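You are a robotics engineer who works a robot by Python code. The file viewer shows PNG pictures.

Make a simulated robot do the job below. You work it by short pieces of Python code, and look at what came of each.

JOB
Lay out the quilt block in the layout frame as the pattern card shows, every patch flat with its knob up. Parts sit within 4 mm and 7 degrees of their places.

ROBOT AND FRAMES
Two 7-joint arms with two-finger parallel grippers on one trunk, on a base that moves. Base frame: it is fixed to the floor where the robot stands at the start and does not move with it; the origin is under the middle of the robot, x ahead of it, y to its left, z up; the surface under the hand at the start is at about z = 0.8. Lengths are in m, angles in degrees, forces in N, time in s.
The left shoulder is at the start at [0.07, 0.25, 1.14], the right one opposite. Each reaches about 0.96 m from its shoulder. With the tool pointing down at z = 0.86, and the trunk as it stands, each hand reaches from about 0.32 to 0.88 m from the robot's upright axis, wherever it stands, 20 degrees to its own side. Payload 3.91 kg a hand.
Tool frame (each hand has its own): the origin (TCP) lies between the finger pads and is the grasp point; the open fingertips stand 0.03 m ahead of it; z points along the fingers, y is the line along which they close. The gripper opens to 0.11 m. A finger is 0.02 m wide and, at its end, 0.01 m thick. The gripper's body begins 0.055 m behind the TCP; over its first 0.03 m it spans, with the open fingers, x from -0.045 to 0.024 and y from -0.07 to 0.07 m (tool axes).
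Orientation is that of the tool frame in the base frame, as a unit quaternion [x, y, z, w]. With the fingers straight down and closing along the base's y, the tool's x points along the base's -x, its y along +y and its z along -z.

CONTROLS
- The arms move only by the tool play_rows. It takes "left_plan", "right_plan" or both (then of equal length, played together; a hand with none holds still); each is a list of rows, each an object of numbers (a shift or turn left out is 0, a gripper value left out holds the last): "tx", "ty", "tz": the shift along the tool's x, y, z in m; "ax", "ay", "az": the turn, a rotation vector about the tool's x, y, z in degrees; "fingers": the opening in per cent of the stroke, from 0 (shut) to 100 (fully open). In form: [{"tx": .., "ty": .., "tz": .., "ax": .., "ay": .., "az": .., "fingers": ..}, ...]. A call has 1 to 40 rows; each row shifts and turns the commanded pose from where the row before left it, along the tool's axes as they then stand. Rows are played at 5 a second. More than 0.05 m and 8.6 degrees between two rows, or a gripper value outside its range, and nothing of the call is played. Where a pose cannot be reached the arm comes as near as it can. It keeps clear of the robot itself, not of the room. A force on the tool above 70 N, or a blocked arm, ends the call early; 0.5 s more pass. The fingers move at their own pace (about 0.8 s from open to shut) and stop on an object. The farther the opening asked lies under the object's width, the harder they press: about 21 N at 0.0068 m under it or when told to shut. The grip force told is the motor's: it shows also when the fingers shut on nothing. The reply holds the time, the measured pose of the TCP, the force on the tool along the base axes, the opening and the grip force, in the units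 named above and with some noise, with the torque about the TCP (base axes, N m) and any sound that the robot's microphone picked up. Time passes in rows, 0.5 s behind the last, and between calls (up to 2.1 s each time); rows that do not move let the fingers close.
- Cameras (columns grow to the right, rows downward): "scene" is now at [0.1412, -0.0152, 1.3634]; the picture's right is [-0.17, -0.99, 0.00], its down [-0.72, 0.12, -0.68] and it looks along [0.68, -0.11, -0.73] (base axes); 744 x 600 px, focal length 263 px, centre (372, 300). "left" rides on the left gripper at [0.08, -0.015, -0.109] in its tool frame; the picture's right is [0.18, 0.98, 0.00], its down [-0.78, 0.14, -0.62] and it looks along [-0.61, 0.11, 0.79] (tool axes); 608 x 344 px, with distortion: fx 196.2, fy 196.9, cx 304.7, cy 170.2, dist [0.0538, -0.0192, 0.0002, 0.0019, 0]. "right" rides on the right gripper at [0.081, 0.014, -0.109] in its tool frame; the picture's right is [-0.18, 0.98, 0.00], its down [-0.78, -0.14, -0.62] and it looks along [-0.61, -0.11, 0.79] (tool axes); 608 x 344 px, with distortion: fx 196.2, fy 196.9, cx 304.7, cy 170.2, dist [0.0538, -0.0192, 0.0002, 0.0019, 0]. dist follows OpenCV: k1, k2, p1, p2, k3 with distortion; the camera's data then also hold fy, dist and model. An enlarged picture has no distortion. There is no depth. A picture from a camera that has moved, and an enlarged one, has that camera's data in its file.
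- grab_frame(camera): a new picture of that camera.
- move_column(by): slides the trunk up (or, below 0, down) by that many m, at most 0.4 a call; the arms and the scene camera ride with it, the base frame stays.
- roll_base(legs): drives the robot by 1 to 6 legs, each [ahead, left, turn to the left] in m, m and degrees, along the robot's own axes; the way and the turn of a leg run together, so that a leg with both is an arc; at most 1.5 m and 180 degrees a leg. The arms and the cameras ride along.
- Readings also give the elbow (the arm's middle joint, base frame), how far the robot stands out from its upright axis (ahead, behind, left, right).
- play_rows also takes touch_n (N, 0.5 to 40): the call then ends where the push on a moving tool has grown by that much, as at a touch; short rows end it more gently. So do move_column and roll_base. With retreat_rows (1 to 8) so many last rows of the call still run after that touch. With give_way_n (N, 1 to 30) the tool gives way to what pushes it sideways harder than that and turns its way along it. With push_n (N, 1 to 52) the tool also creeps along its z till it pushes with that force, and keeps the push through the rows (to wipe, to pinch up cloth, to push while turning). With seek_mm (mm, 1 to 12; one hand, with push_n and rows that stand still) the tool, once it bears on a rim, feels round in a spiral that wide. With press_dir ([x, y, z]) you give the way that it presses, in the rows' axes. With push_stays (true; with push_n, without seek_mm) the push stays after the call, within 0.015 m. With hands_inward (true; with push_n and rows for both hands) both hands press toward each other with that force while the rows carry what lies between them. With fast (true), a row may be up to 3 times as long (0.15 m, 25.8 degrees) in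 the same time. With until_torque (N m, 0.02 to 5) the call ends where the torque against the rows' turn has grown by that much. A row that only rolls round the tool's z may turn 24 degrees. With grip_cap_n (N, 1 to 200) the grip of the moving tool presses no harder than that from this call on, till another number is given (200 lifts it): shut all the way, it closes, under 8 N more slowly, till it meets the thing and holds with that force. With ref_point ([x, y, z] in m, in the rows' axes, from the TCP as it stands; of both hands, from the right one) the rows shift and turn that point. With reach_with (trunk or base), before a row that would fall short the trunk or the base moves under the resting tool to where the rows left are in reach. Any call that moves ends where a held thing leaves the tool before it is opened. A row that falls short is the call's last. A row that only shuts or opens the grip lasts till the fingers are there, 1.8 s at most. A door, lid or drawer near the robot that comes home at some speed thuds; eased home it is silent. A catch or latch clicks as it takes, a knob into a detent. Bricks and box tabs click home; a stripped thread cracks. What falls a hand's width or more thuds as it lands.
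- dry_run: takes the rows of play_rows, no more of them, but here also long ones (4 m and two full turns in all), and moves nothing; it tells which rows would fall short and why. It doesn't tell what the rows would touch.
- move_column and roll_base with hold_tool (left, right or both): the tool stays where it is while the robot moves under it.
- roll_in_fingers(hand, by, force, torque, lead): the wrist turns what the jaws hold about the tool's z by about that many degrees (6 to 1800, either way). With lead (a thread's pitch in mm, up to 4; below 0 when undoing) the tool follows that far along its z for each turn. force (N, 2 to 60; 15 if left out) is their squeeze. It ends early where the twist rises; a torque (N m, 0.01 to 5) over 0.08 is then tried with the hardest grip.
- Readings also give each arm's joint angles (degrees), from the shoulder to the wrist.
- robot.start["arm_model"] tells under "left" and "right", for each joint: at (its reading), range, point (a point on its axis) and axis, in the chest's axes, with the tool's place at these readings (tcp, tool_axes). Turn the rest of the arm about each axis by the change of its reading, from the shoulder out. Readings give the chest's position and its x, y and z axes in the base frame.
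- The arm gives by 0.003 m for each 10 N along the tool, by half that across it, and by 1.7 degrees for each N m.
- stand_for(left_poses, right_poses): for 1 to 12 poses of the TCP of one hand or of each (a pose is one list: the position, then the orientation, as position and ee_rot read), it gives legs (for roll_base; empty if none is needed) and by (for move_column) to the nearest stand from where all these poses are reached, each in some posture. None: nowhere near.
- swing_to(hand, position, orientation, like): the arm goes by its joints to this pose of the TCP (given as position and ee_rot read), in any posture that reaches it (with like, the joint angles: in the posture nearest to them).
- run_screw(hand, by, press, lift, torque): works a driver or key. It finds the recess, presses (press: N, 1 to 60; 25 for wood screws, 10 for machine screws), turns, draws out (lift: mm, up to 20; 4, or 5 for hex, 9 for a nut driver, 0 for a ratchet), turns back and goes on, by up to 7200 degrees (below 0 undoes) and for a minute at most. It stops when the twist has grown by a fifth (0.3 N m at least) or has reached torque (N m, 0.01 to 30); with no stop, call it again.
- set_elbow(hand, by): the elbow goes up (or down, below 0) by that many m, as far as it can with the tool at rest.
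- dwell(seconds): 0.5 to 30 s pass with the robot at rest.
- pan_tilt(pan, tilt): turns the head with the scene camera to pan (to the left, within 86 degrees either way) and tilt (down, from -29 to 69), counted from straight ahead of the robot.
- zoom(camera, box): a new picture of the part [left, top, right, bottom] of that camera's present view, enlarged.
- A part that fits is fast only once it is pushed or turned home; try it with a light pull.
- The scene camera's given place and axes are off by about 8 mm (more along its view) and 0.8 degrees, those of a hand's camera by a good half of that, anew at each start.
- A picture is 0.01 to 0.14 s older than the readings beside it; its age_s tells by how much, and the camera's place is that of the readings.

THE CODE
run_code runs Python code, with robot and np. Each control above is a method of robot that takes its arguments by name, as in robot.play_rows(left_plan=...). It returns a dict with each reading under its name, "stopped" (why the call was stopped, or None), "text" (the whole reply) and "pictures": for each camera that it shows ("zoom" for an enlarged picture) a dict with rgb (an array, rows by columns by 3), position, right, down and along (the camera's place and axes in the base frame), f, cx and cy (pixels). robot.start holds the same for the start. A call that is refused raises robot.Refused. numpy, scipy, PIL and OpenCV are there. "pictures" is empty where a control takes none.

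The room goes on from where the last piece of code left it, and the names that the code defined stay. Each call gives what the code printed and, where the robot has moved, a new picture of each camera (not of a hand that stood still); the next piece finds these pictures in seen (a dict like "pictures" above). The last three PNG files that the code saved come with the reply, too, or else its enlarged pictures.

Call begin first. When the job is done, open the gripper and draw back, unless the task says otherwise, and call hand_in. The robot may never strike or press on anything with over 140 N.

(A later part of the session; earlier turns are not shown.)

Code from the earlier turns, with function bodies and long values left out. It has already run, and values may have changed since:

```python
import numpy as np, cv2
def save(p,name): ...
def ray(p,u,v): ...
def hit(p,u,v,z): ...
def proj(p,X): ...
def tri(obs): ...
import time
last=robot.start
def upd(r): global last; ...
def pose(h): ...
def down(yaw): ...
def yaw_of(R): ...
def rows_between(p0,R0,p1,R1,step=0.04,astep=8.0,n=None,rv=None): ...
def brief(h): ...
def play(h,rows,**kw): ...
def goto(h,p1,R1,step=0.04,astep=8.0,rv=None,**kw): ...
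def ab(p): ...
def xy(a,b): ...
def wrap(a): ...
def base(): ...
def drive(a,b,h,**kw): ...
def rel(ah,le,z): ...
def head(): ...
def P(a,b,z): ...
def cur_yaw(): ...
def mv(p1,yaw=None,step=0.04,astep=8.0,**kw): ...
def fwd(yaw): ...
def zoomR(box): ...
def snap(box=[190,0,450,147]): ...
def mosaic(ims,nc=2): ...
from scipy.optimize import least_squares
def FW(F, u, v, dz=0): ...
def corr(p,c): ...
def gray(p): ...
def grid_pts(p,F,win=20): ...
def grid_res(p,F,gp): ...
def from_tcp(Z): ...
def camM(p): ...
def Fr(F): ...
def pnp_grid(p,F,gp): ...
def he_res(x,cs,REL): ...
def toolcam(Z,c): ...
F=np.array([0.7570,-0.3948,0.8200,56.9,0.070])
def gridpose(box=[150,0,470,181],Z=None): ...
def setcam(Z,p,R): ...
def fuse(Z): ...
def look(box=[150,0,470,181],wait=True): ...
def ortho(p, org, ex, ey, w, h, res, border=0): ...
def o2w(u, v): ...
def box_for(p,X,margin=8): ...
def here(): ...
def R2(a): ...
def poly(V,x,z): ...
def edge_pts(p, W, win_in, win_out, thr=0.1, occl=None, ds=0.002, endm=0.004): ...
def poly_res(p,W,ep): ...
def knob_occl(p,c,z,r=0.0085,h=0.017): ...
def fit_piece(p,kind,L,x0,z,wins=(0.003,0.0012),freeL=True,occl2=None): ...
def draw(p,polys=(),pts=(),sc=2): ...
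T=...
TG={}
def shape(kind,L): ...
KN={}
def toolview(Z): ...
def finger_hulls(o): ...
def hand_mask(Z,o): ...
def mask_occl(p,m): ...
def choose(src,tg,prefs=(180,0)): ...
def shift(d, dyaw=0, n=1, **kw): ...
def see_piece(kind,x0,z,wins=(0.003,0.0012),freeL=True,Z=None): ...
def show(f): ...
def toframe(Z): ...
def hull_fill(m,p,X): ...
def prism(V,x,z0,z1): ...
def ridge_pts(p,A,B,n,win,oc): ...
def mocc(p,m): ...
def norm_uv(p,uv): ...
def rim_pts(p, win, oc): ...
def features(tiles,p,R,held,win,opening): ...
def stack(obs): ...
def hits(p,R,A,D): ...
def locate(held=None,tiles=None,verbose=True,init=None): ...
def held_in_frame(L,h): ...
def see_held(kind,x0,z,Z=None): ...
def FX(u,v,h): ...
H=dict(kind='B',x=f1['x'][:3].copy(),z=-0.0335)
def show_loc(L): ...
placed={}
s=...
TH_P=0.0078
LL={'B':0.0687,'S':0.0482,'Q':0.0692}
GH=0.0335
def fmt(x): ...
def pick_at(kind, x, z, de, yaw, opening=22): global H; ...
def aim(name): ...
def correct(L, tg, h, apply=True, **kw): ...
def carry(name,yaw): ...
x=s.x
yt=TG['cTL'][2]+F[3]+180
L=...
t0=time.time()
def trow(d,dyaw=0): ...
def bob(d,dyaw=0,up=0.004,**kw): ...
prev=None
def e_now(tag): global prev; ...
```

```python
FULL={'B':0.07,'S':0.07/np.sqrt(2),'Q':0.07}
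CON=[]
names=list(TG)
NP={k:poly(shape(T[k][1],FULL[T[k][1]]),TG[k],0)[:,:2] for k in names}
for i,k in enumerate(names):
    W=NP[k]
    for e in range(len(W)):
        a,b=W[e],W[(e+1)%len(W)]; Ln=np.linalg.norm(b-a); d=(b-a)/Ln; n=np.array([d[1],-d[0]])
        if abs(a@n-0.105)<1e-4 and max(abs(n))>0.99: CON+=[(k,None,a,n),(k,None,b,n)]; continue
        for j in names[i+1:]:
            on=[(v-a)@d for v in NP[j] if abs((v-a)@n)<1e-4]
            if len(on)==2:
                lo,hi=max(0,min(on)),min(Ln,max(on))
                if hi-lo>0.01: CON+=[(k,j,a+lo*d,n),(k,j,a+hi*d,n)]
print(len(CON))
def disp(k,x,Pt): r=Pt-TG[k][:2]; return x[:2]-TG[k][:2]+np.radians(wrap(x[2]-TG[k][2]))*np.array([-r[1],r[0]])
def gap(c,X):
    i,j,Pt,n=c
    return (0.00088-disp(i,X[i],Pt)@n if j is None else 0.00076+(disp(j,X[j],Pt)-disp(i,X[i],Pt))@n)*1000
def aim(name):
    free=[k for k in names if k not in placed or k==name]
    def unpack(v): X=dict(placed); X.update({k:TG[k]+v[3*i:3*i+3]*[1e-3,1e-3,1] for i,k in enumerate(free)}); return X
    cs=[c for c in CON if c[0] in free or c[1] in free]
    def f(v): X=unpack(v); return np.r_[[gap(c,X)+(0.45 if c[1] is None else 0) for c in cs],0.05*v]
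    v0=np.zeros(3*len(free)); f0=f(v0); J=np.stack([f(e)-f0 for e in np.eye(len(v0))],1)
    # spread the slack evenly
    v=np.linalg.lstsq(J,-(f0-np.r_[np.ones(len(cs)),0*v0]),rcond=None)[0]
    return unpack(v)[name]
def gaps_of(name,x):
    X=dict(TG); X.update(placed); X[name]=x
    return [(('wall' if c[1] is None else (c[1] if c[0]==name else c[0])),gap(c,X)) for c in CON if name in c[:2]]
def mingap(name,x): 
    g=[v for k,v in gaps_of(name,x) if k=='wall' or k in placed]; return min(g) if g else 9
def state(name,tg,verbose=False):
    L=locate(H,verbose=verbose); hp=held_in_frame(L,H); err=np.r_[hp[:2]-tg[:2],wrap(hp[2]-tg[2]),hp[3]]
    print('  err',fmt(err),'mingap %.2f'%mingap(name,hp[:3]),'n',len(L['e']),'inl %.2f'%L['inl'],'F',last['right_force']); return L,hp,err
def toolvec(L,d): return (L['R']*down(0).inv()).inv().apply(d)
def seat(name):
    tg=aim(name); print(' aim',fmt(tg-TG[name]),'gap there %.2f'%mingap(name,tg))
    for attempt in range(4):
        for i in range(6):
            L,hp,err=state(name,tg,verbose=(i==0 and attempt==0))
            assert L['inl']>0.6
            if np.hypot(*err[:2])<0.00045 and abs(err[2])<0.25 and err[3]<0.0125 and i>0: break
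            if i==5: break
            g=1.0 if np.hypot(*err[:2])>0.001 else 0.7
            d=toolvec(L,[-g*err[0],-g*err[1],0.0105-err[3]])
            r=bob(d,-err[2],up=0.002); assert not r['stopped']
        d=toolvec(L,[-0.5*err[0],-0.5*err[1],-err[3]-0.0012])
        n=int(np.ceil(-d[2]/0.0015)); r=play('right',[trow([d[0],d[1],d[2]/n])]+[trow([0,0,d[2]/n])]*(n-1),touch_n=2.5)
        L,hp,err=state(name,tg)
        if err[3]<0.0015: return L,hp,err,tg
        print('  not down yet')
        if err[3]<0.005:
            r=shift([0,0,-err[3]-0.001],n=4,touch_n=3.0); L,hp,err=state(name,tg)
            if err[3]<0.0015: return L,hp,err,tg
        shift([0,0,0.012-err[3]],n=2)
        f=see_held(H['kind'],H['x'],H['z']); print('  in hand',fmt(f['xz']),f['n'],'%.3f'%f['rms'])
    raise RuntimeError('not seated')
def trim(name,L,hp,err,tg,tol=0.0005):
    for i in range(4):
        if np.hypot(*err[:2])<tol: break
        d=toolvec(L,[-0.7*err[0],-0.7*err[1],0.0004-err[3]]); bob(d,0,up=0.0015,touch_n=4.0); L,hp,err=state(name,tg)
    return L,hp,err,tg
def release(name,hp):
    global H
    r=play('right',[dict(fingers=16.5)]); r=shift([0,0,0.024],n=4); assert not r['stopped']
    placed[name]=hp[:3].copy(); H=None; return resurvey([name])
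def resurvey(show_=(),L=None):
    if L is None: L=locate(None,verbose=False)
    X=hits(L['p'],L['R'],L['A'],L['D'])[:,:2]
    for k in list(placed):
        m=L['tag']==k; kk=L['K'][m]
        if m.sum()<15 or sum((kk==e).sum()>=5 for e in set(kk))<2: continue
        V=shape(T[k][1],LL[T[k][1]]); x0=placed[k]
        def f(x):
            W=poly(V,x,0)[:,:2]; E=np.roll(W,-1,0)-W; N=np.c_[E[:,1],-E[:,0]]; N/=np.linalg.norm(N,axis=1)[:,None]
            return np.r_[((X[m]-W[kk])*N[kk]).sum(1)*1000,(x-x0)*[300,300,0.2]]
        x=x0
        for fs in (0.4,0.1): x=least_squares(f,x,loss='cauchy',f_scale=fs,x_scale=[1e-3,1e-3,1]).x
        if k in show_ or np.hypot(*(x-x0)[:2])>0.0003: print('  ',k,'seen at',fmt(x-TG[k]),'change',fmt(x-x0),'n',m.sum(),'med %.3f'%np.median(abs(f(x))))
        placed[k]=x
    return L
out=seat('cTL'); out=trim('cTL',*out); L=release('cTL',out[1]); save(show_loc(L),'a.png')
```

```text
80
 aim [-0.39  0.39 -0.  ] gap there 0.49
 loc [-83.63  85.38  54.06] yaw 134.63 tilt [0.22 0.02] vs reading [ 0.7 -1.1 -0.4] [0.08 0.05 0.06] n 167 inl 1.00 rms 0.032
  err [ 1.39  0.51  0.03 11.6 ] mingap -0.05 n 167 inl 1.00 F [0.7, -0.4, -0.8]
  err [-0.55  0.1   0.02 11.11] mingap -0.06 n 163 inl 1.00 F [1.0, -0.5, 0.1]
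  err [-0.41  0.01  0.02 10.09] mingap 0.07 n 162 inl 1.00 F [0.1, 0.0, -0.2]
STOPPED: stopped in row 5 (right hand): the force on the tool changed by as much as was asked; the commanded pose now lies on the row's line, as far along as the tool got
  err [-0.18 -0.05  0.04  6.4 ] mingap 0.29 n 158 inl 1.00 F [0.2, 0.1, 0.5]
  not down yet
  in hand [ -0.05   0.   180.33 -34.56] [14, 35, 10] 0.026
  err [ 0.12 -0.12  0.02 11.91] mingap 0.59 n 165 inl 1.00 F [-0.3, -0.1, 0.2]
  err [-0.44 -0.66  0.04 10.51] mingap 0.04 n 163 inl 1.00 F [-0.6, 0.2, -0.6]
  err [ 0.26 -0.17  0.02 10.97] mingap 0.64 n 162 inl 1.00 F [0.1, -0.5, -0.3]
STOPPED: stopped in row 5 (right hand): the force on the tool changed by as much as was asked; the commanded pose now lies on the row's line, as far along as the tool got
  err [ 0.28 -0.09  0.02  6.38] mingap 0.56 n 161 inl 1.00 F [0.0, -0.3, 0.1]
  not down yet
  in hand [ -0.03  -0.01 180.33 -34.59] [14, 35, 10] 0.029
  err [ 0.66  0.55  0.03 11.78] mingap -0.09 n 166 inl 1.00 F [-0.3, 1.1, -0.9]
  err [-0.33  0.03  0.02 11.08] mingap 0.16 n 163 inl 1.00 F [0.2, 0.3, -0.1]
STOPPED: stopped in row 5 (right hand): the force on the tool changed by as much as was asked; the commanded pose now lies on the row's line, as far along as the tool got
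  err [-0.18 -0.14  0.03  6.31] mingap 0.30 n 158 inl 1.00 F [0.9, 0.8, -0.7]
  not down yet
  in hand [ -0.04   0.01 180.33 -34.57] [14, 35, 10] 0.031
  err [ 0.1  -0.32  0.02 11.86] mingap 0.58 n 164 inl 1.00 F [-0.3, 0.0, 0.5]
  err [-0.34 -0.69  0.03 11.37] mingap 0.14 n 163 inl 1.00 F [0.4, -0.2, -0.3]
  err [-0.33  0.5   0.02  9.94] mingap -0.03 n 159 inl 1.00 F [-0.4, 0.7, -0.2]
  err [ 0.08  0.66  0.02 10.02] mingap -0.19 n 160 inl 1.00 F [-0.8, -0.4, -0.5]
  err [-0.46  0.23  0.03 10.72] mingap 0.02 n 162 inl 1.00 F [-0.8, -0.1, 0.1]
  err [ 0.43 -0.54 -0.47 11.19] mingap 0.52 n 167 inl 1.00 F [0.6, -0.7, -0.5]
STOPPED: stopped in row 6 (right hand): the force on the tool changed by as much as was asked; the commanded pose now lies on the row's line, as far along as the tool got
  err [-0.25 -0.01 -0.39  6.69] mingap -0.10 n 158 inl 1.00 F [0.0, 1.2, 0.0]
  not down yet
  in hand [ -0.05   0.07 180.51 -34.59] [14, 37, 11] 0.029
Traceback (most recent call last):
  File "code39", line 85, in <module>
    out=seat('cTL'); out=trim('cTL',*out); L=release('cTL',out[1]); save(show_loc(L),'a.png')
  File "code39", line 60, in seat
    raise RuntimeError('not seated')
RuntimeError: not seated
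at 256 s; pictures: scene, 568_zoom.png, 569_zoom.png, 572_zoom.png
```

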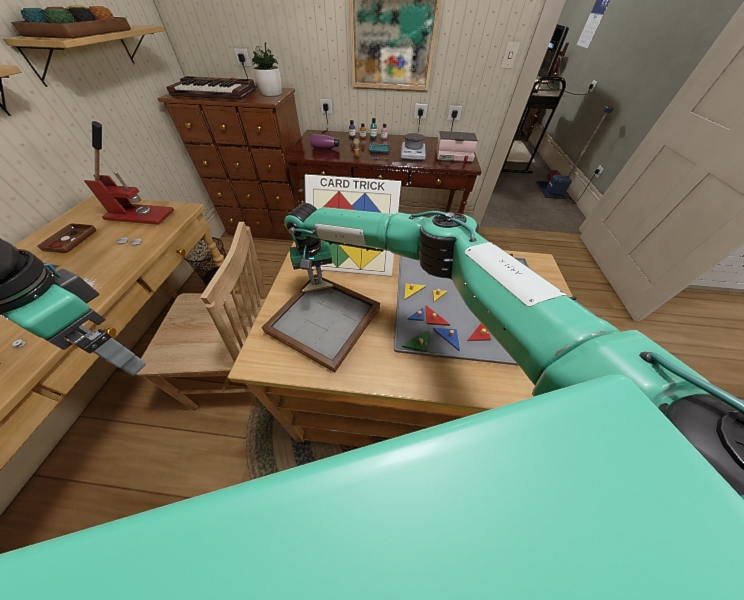

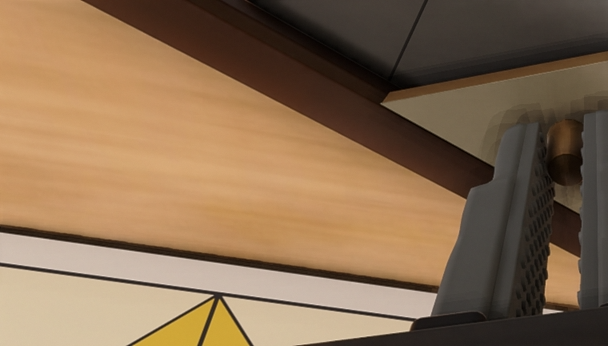

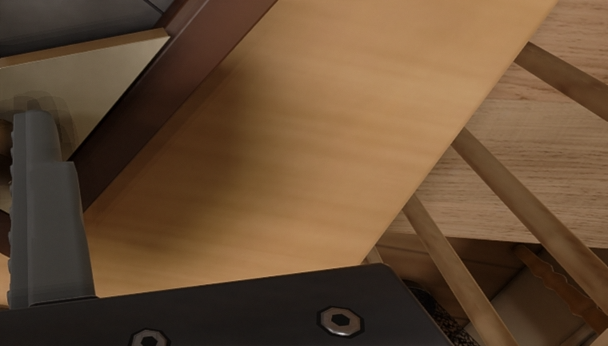

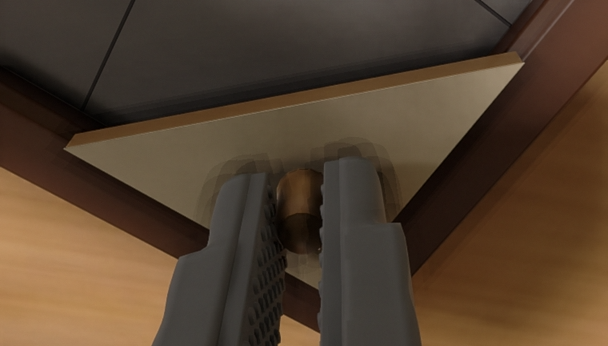

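```python
L=locate(H); ims=[]
for b in ([205,90,309,149],[290,70,394,129]):
    Z=look(b,False); Z.update(setcam({},L['p'],L['R'])); tv=toolview(Z)
    im=cv2.resize(np.clip(Z['rgb'].astype(float)*1.7,0,255).astype(np.uint8),None,fx=2,fy=2,interpolation=cv2.INTER_CUBIC)
    def dots(p,A,B,c,n=14):
        for u in proj(p,A+np.linspace(0,1,n)[:,None]*(B-A)):
            if abs(u).max()<3000: cv2.circle(im,tuple(np.round(((u+0.5)*2-0.5)*16).astype(int).tolist()),16,c,-1,cv2.LINE_AA,4)
    for z,c in ((H['z'],(0,255,255)),(H['z']-TH_P,(0,255,0))):
        W=poly(shape('B',LL['B']),H['x'],z)
        for k in range(3): dots(tv,W[k],W[(k+1)%3],c)
    for r_,h_,c in ((0.1055,0,(255,0,255)),(0.1055,0.007,(255,255,0)),(0.109,0.0097,(255,255,255))):
        W=poly(shape('Q',2*r_),np.zeros(3),h_)
        for k in range(4): dots(Z,W[k],W[(k+1)%4],c,40)
    ims.append(im)
save(mosaic(ims,1),'a.png')
```

```text
loc [-85.05  84.82  54.68] yaw 134.13 tilt [0.28 0.04] vs reading [ 1.1 -1.3  0.4] [-0.    0.03 -0.05] n 163 inl 1.00 rms 0.033
at 256 s; pictures: scene, a.png
```

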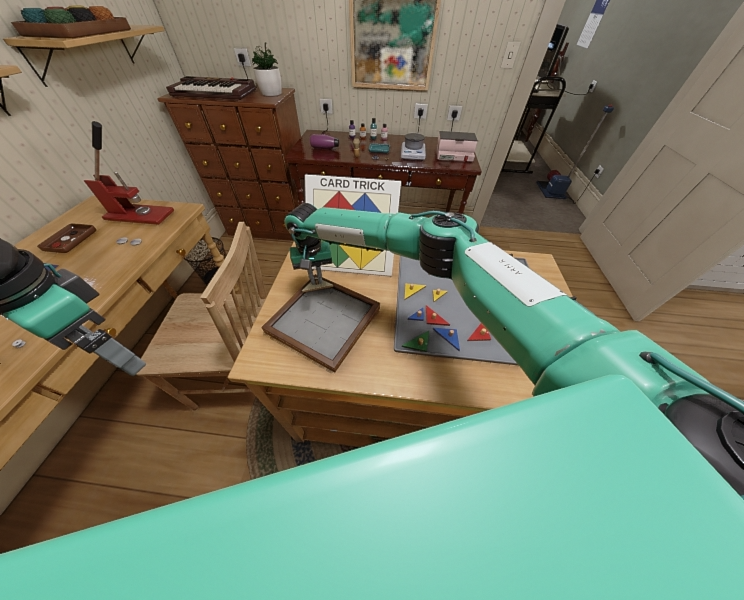

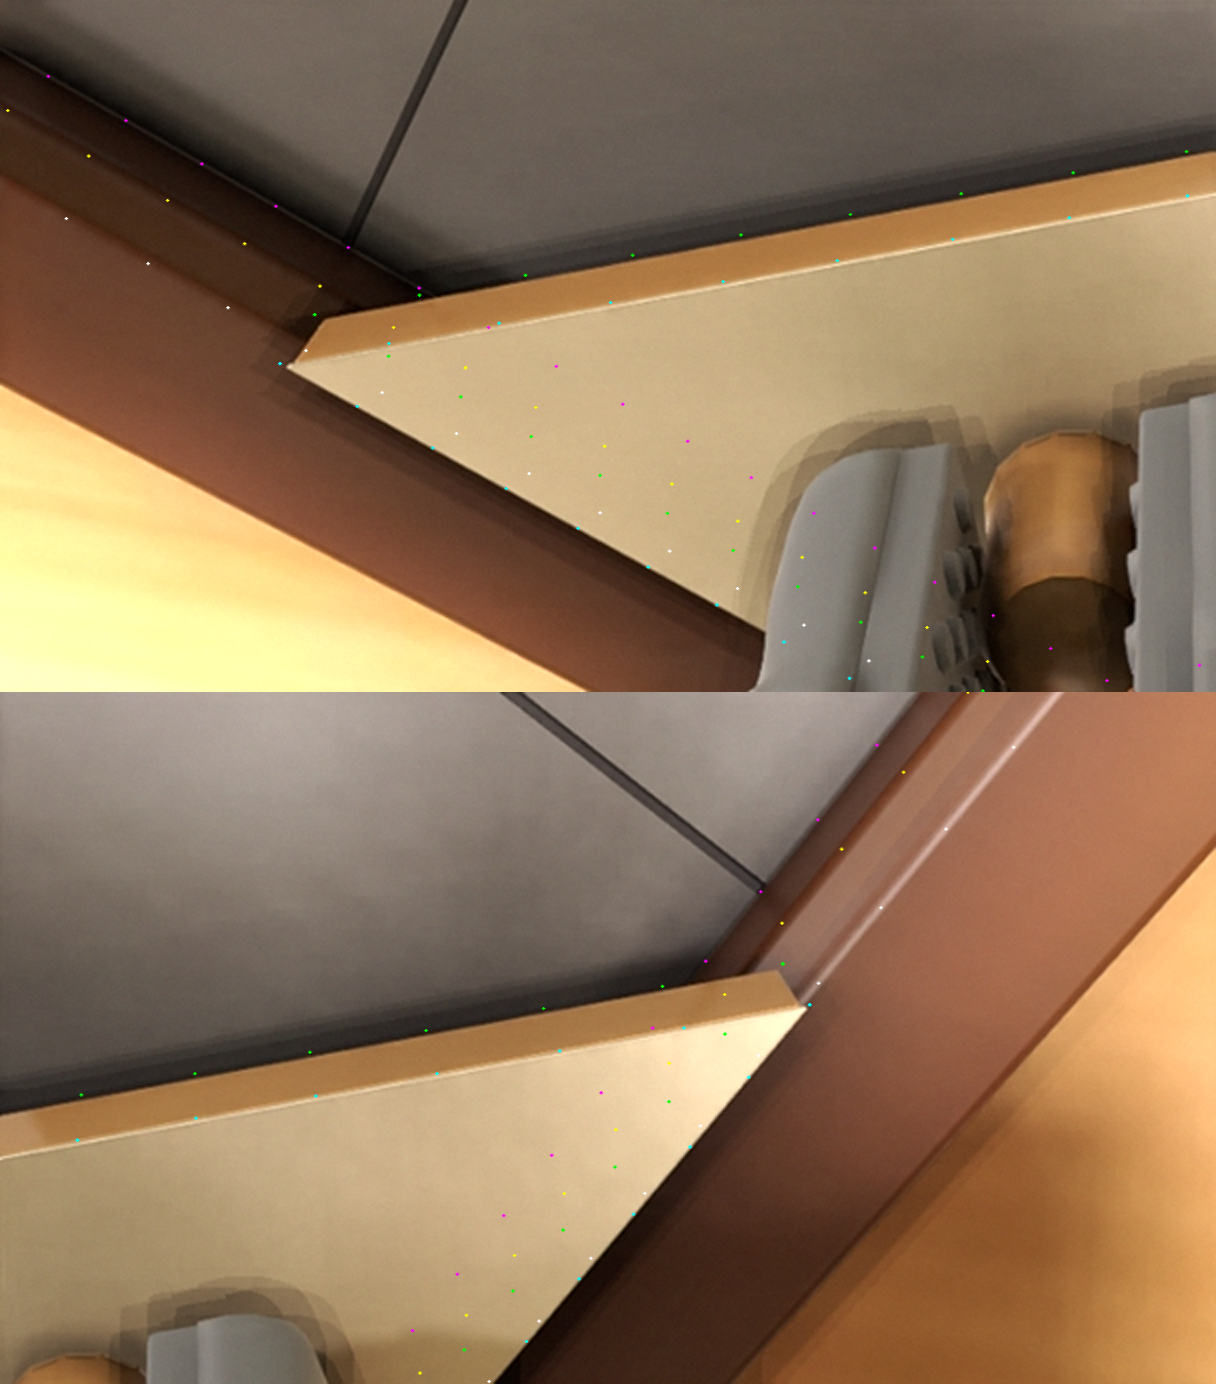

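```python
f=see_held('B',H['x'],H['z']); print(fmt(f['xz'])); H['x']=f['xz'][:3].copy(); H['z']=f['xz'][3]
tg=TG['cTL']+[0.0012,-0.0012,0]
L,hp,err=state('cTL',tg); bob(toolvec(L,[-err[0],-err[1],0.0105-err[3]]),-err[2],up=0.002)
L,hp,err=state('cTL',tg)
r=shift(toolvec(L,[-err[0]*.5,-err[1]*.5,-err[3]-0.002]),n=10,touch_n=2.5)
L,hp,err=state('cTL',TG['cTL'])
```

```text
[ -0.04   0.07 180.51 -34.59]
  err [-1.61  1.49 -0.36 12.3 ] mingap 0.16 n 164 inl 1.00 F [0.8, 0.3, 0.8]
  err [-0.23  0.22  0.16 10.42] mingap 1.72 n 169 inl 1.00 F [-0.1, 0.0, 1.1]
STOPPED: stopped in row 10 (right hand): the force on the tool changed by as much as was asked; the commanded pose now lies on the row's line, as far along as the tool got
  err [ 0.81 -1.01  0.19  0.68] mingap 1.62 n 166 inl 1.00 F [0.8, 0.4, 0.0]
at 261 s; pictures: scene, right, 598_zoom.png, 599_zoom.png, 600_zoom.png
```

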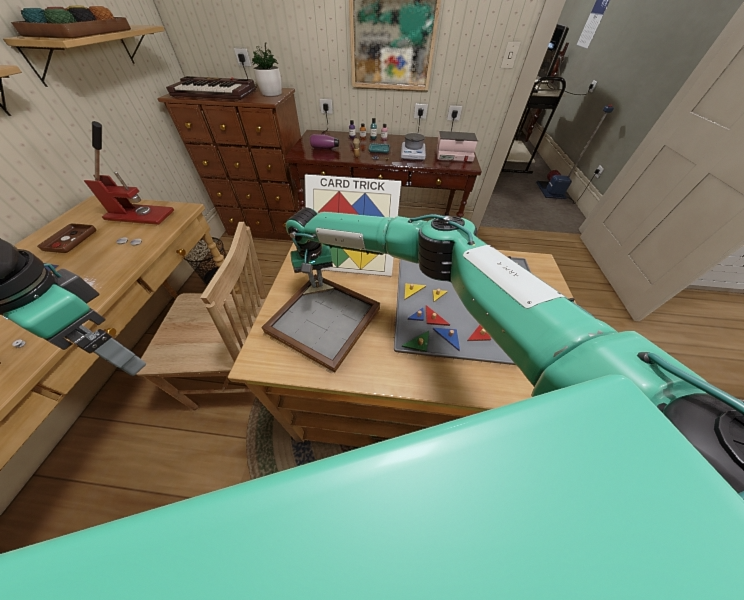

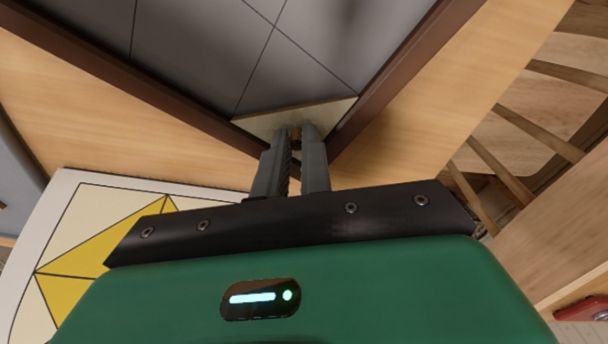

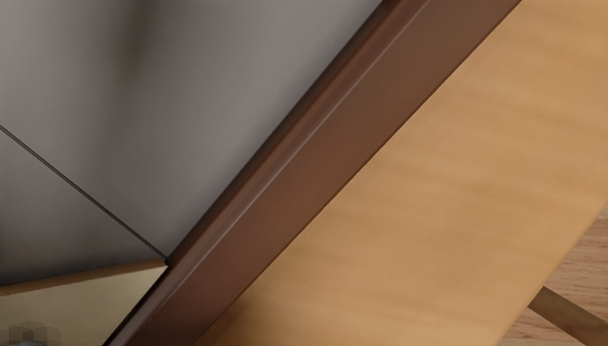

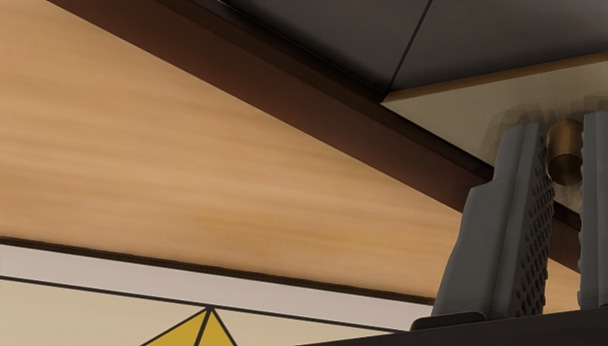

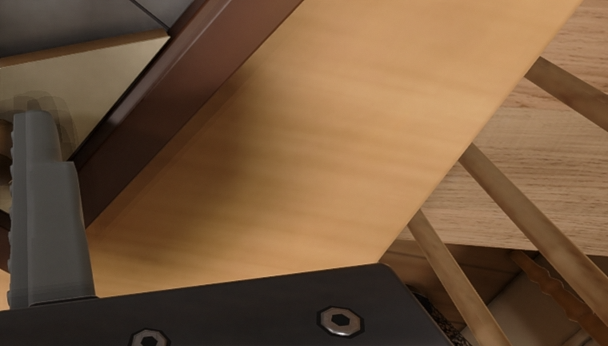

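```python
shift([0,0,0.001])
r=shift(toolvec(L,[-0.003,0,0]),n=6,touch_n=2.0); L,hp,err=state('cTL',TG['cTL']); print(gaps_of('cTL',hp[:3])[:6],L['dx'][:3]*1000)
r=shift(toolvec(L,[0.001,0,0]))
r=shift(toolvec(L,[0,0.003,0]),n=6,touch_n=2.0); L,hp,err=state('cTL',TG['cTL']); print(gaps_of('cTL',hp[:3])[:6],L['dx'][:3]*1000)
f=see_held('B',H['x'],H['z']); print(fmt(f['xz']),f['n'],f['rms']); save(show(f),'a.png')
```

```text
STOPPED: stopped in row 4 (right hand): the force on the tool changed by as much as was asked; the commanded pose now lies on the row's line, as far along as the tool got
  err [-0.6  -1.17  0.15  1.3 ] mingap 0.23 n 158 inl 1.00 F [0.7, 0.5, -0.6]
[('wall', np.float64(0.22593350909237772)), ('wall', np.float64(0.41122241090060635)), ('rTL', np.float64(0.22298863491247461)), ('rTL', np.float64(0.48502671280688825)), ('wall', np.float64(1.922937442946433)), ('wall', np.float64(2.108226344754662))] [ 0.648  -1.5817  0.263 ]
STOPPED: stopped in row 6 (right hand): the force on the tool changed by as much as was asked; the commanded pose now lies on the row's line, as far along as the tool got
  err [0.3  0.3  0.16 1.02] mingap 0.44 n 161 inl 1.00 F [0.2, 0.6, -0.4]
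[('wall', np.float64(1.1229759092702396)), ('wall', np.float64(1.3234518210488788)), ('rTL', np.float64(0.6160836137319263)), ('rTL', np.float64(0.8995993670983901)), ('wall', np.float64(0.439600772480517)), ('wall', np.float64(0.6400766842591562))] [ 1.2776 -1.9078 -0.2693]
[  0.02   0.02 180.35 -34.66] [14, 43, 11] 0.03232722998504803
at 267 s; pictures: scene, a.png
```

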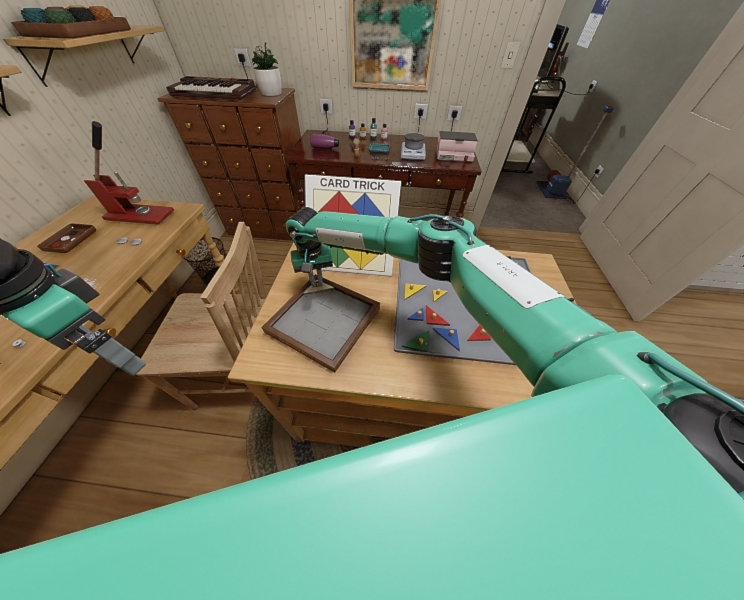

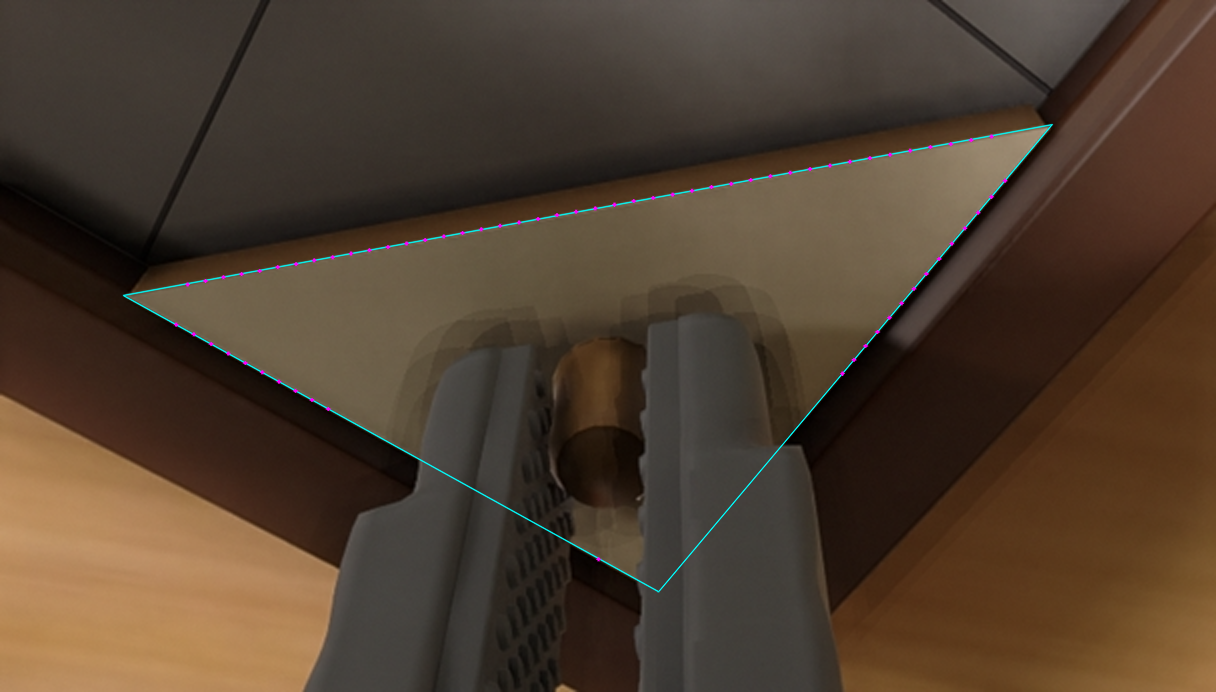

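```python
LL={'B':0.06898,'S':0.04847,'Q':0.0694}; TH_P=0.0075; GH=0.034; ZT=0.8135
def rot_family(first,off):
    for k in range(4):
        c=R2(90*k)@TG[first][:2]; n=min(names,key=lambda j:np.linalg.norm(TG[j][:2]-c)); assert np.linalg.norm(TG[n][:2]-c)<1e-4
        AIM[n]=TG[n]+np.r_[R2(90*k)@np.array(off)/1000,0]
AIM={'sq':TG['sq'].copy()}
rot_family('cTL',(-.45,.45)); rot_family('rTL',(-.55,.55)); rot_family('cT',(0,.45)); rot_family('bT',(.55,.6)); rot_family('rT',(-.5,.65))
def aim(name): return AIM[name].copy()
def P2(name,x): return poly(shape(T[name][1],LL[T[name][1]]),x,0)[:,:2]
def sep(A,B):
    best=-9
    for U,V in ((A,B),(B,A)):
        E=np.roll(U,-1,0)-U; N=np.c_[E[:,1],-E[:,0]]; N/=np.linalg.norm(N,axis=1)[:,None]
        best=max(best,((V@N.T).min(0)-(U*N).sum(1)).max())
    return best
def mingap(name,x):
    A=P2(name,x); return 1000*min([0.1055-abs(A).max()]+[sep(A,P2(k,v)) for k,v in placed.items() if k!=name and np.hypot(*(v-x)[:2])<0.11])
def entry(name):
    tg=aim(name); best=None
    for du in np.arange(-3.5,3.6,0.25):
        for dv in np.arange(-3.5,3.6,0.25):
            x=tg+[du/1000,dv/1000,0]; sc=min(mingap(name,x),1.7)-0.05*np.hypot(du,dv)
            if best is None or sc>best[0]: best=(sc,x)
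    return best[1]
def seat(name):
    tg=entry(name); g0=mingap(name,tg); print(' entry',fmt(tg-TG[name]),'gap there %.2f'%g0)
    for attempt in range(3):
        for i in range(6):
            L,hp,err=state(name,tg,verbose=(i==0 and attempt==0))
            assert L['inl']>0.6
            if mingap(name,hp[:3])>min(1.1,g0-0.4) and np.hypot(*err[:2])<0.001 and abs(err[2])<0.4 and err[3]<0.0145: break
            if i==5: break
            g=1.0 if np.hypot(*err[:2])>0.001 else 0.7
            r=bob(toolvec(L,[-g*err[0],-g*err[1],0.011-err[3]]),-err[2],up=0.002); assert not r['stopped']
        d=toolvec(L,[-0.5*err[0],-0.5*err[1],-err[3]-0.0012])
        n=int(np.ceil(-d[2]/0.0015)); r=play('right',[trow([d[0],d[1],d[2]/n],-err[2])]+[trow([0,0,d[2]/n])]*(n-1),touch_n=2.5)
        L,hp,err=state(name,tg)
        if err[3]<0.0015: return L,hp
        print('  not down yet')
        if err[3]<0.005:
            r=shift([0,0,-err[3]-0.001],n=4,touch_n=3.0); L,hp,err=state(name,tg)
            if err[3]<0.0015: return L,hp
        shift([0,0,0.012-err[3]],n=2)
        f=see_held(H['kind'],H['x'],H['z']); print('  in hand',fmt(f['xz']),f['n'],'%.3f'%f['rms'])
    raise RuntimeError('not seated')
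def trim(name,L,hp,tol=0.00045):
    tg=aim(name); err=np.r_[hp[:2]-tg[:2],wrap(hp[2]-tg[2]),hp[3]]
    for i in range(7):
        if np.hypot(*err[:2])<tol+0.00004*i and err[3]<0.001 and abs(err[2])<0.35: break
        g=0.95 if np.hypot(*err[:2])>0.001 else 0.7
        d=toolvec(L,[-g*err[0],-g*err[1],0.0002-err[3]])
        play('right',[trow([0,0,0.0012]),trow([d[0]/2,d[1]/2,0],-err[2]),trow([d[0]/2,d[1]/2,0]),trow([0,0,d[2]-0.0012])],touch_n=3.5); L,hp,err=state(name,tg)
    return L,hp
def release(name,hp):
    global H
    r=play('right',[dict(fingers=16.5)]); r=shift([0,0,0.024],n=4); assert not r['stopped']
    placed[name]=hp[:3].copy(); H=None; return resurvey([name])
f=see_held('B',H['x'],H['z']); print(fmt(f['xz'])); H['x']=f['xz'][:3].copy(); H['z']=f['xz'][3]
L,hp,err=state('cTL',aim('cTL')); L,hp=trim('cTL',L,hp); L=release('cTL',hp); save(show_loc(L),'a.png')
```

```text
[  0.31  -0.06 180.35 -35.24]
  err [0.61 0.15 0.   0.63] mingap 0.20 n 160 inl 1.00 F [0.0, 0.1, 0.4]
  err [ 0.7   0.09 -0.    0.86] mingap 0.26 n 160 inl 1.00 F [0.1, 0.0, -0.6]
STOPPED: stopped in row 4 (right hand): the force on the tool changed by as much as was asked; the commanded pose now lies on the row's line, as far along as the tool got
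  err [-0.28 -0.12  0.02  0.33] mingap 0.06 n 160 inl 1.00 F [1.0, 0.1, 0.7]
   cTL seen at [-0.73  0.43  0.08] change [-0.    0.11  0.06] n 127 med 0.045
at 274 s; pictures: scene, right, a.png
```

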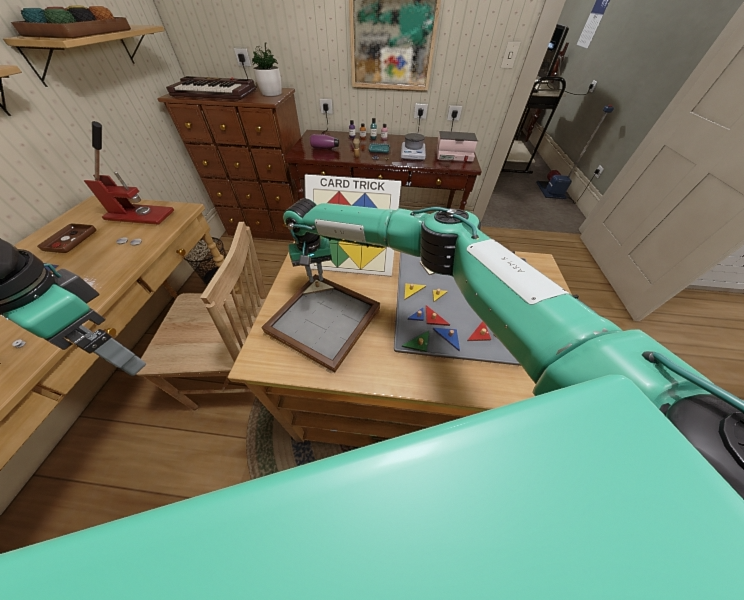

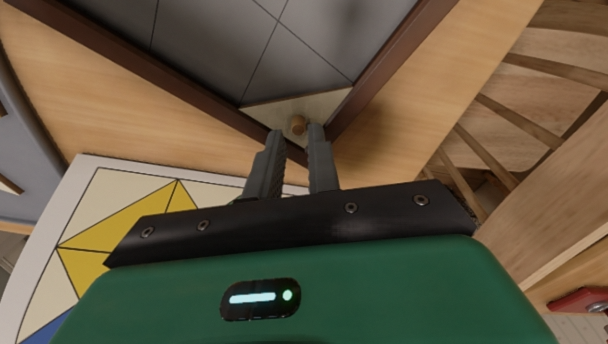

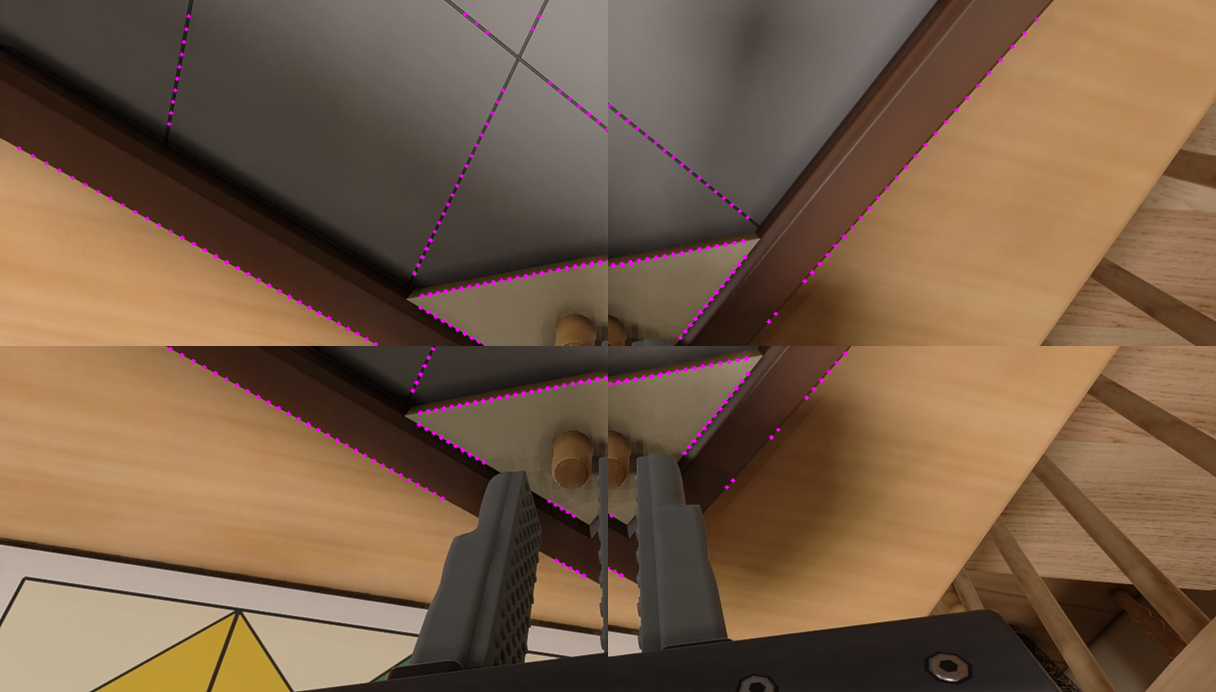

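```python
used={'cB2'}
def finger_clear(name,Yf):
    best=99
    for k,x in placed.items():
        if k==name: continue
        d=np.abs(R2(-Yf)@(x[:2]-TG[name][:2]))*1000
        best=min(best,np.hypot(max(d[0]-10.5,0),max(d[1]-20,0))-6.5)
    return best
def choose(tgn,srcs=None):
    col,kind=T[tgn][:2]; best=None
    if srcs is None: srcs=[s for s in KN if s not in used and (s=='sq' if kind=='Q' else s[:2]==col+kind)]
    for src in srcs:
        x=KN[src]; cp=42+110*(x[0]-0.705)-150*(x[1]-0.038); ct=78.5+170*(FX(*TG[tgn][:2],0)[0]-0.757)
        for de in range(0,360,15):
            yp=[y for y in x[2]-de+360*np.arange(-2,3) if abs(y-cp)<=152]
            yt=[y for y in TG[tgn][2]+F[3]-de+360*np.arange(-2,3) if abs(y-ct)<=155]
            if not(yp and yt): continue
            Yf=yt[0]-F[3]; cam=TG[tgn][:2]-0.072*fwd(Yf)[:2]
            c=0.02*min(abs(wrap(de))+15,abs(wrap(de-180)))+100*max(0,abs(cam).max()-0.075)+2*max(0,3.5-finger_clear(tgn,Yf))+0.002*abs(yp[0]-yt[0])
            if best is None or c<best[0]: best=(c,src,de,yp[0],yt[0],finger_clear(tgn,Yf))
    return best[1:]
def carry(name,yaw):
    tg=entry(name); p,R=pose('right')
    if p[2]<0.9: mv(np.r_[p[:2],0.91])
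    r=mv(FX(*tg[:2],0.097),yaw); assert not r['stopped']
    r=mv(FX(*tg[:2],-H['z']+TH_P+0.028),yaw,step=0.015); assert not r['stopped']
    L=locate(H); assert L['inl']>0.6; correct(L,tg,0.012); return L
def job(name,srcs=None):
    src,de,yp,yt,fc=choose(name,srcs); print('==',name,'from',src,'de',de,'yaws %.0f %.0f'%(yp,yt),'finger clearance %.1f'%fc)
    pick_at(T[name][1],KN[src],ZT,de,yp); used.add(src); globals()['cur']=(name,src,de,yp,yt); globals()['Hlast']=H
    carry(name,yt); L,hp=seat(name); L,hp=trim(name,L,hp); L=release(name,hp); return L
p,R=pose('right')
for s_ in ('cS2','cS1','rS','bB1','cB4'):
    rows=rows_between(p,R,np.r_[p[:2],0.92],R,n=1)+rows_between(np.r_[p[:2],0.92],R,np.r_[KN[s_][:2],0.92],down(60),n=1)+[dict(tz=0.073)]
    print(s_,robot.dry_run(right_plan=rows)['text'])
L=job('cTR'); save(show_loc(L),'a.png'); save(mosaic([show(Hlast['f']),show(Hlast['f2'])],1),'b.png')
```

```text
cS2 every row is in reach
cS1 every row is in reach
rS every row is in reach
bB1 every row is in reach
cB4 every row is in reach
== cTR from cB4 de 180 yaws 123 102 finger clearance 99.0
 hover [  -2.15    1.92 -179.82   68.95] -> [  -2.12    1.91 -179.82  -53.98] expected z -53.9 [15, 43, 20] 0.013
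 low [ -0.06  -0.46 180.19 -33.7 ] [12, 43, 14] 0.016
 gripped [  0.26  -0.06 179.68 -33.71] [14, 43, 11] 0.011 open 0.0108
 lifted [  0.17  -0.   179.74 -33.59] [10, 43, 11] 0.017 open 0.0108
 loc [84.02 83.69 69.9 ] yaw 45.09 tilt [0.43 0.2 ] vs reading [-0.6 -0.8 -0.4] [ 0.09 -0.08  0.05] n 166 inl 1.00 rms 0.046
  err [ 1.05  0.5  -0.22 28.7 ]
 entry [-1.05 -1.05  0.  ] gap there 1.85
 loc [83.31 82.1  53.18] yaw 45.09 tilt [0.43 0.16] vs reading [-0.5 -1.8  0.4] [ 0.07 -0.07 -0.03] n 174 inl 1.00 rms 0.051
  err [ 0.35 -1.11 -0.23 11.98] mingap 1.42 n 174 inl 1.00 F [-0.9, -0.2, 0.5]
  err [-0.46  0.75 -0.22 11.07] mingap 0.91 n 173 inl 1.00 F [1.2, -0.7, -0.3]
  err [ 0.18  0.21  0.3  10.51] mingap 1.42 n 174 inl 1.00 F [-0.6, -0.5, -0.7]
STOPPED: stopped in row 8 (right hand): the force on the tool changed by as much as was asked; the commanded pose now lies on the row's line, as far along as the tool got
  err [ 0.4  -0.41 -0.19 -0.14] mingap 1.38 n 170 inl 1.00 F [-0.2, 0.6, 0.1]
  err [-0.35  0.09 -0.22 -0.01] mingap 0.08 n 165 inl 1.00 F [-0.5, 0.5, 0.3]
   cTR seen at [0.31 0.22 0.36] change [ 0.21 -0.32  0.58] n 126 med 0.043
at 305 s; pictures: scene, right, a.png, b.png
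```

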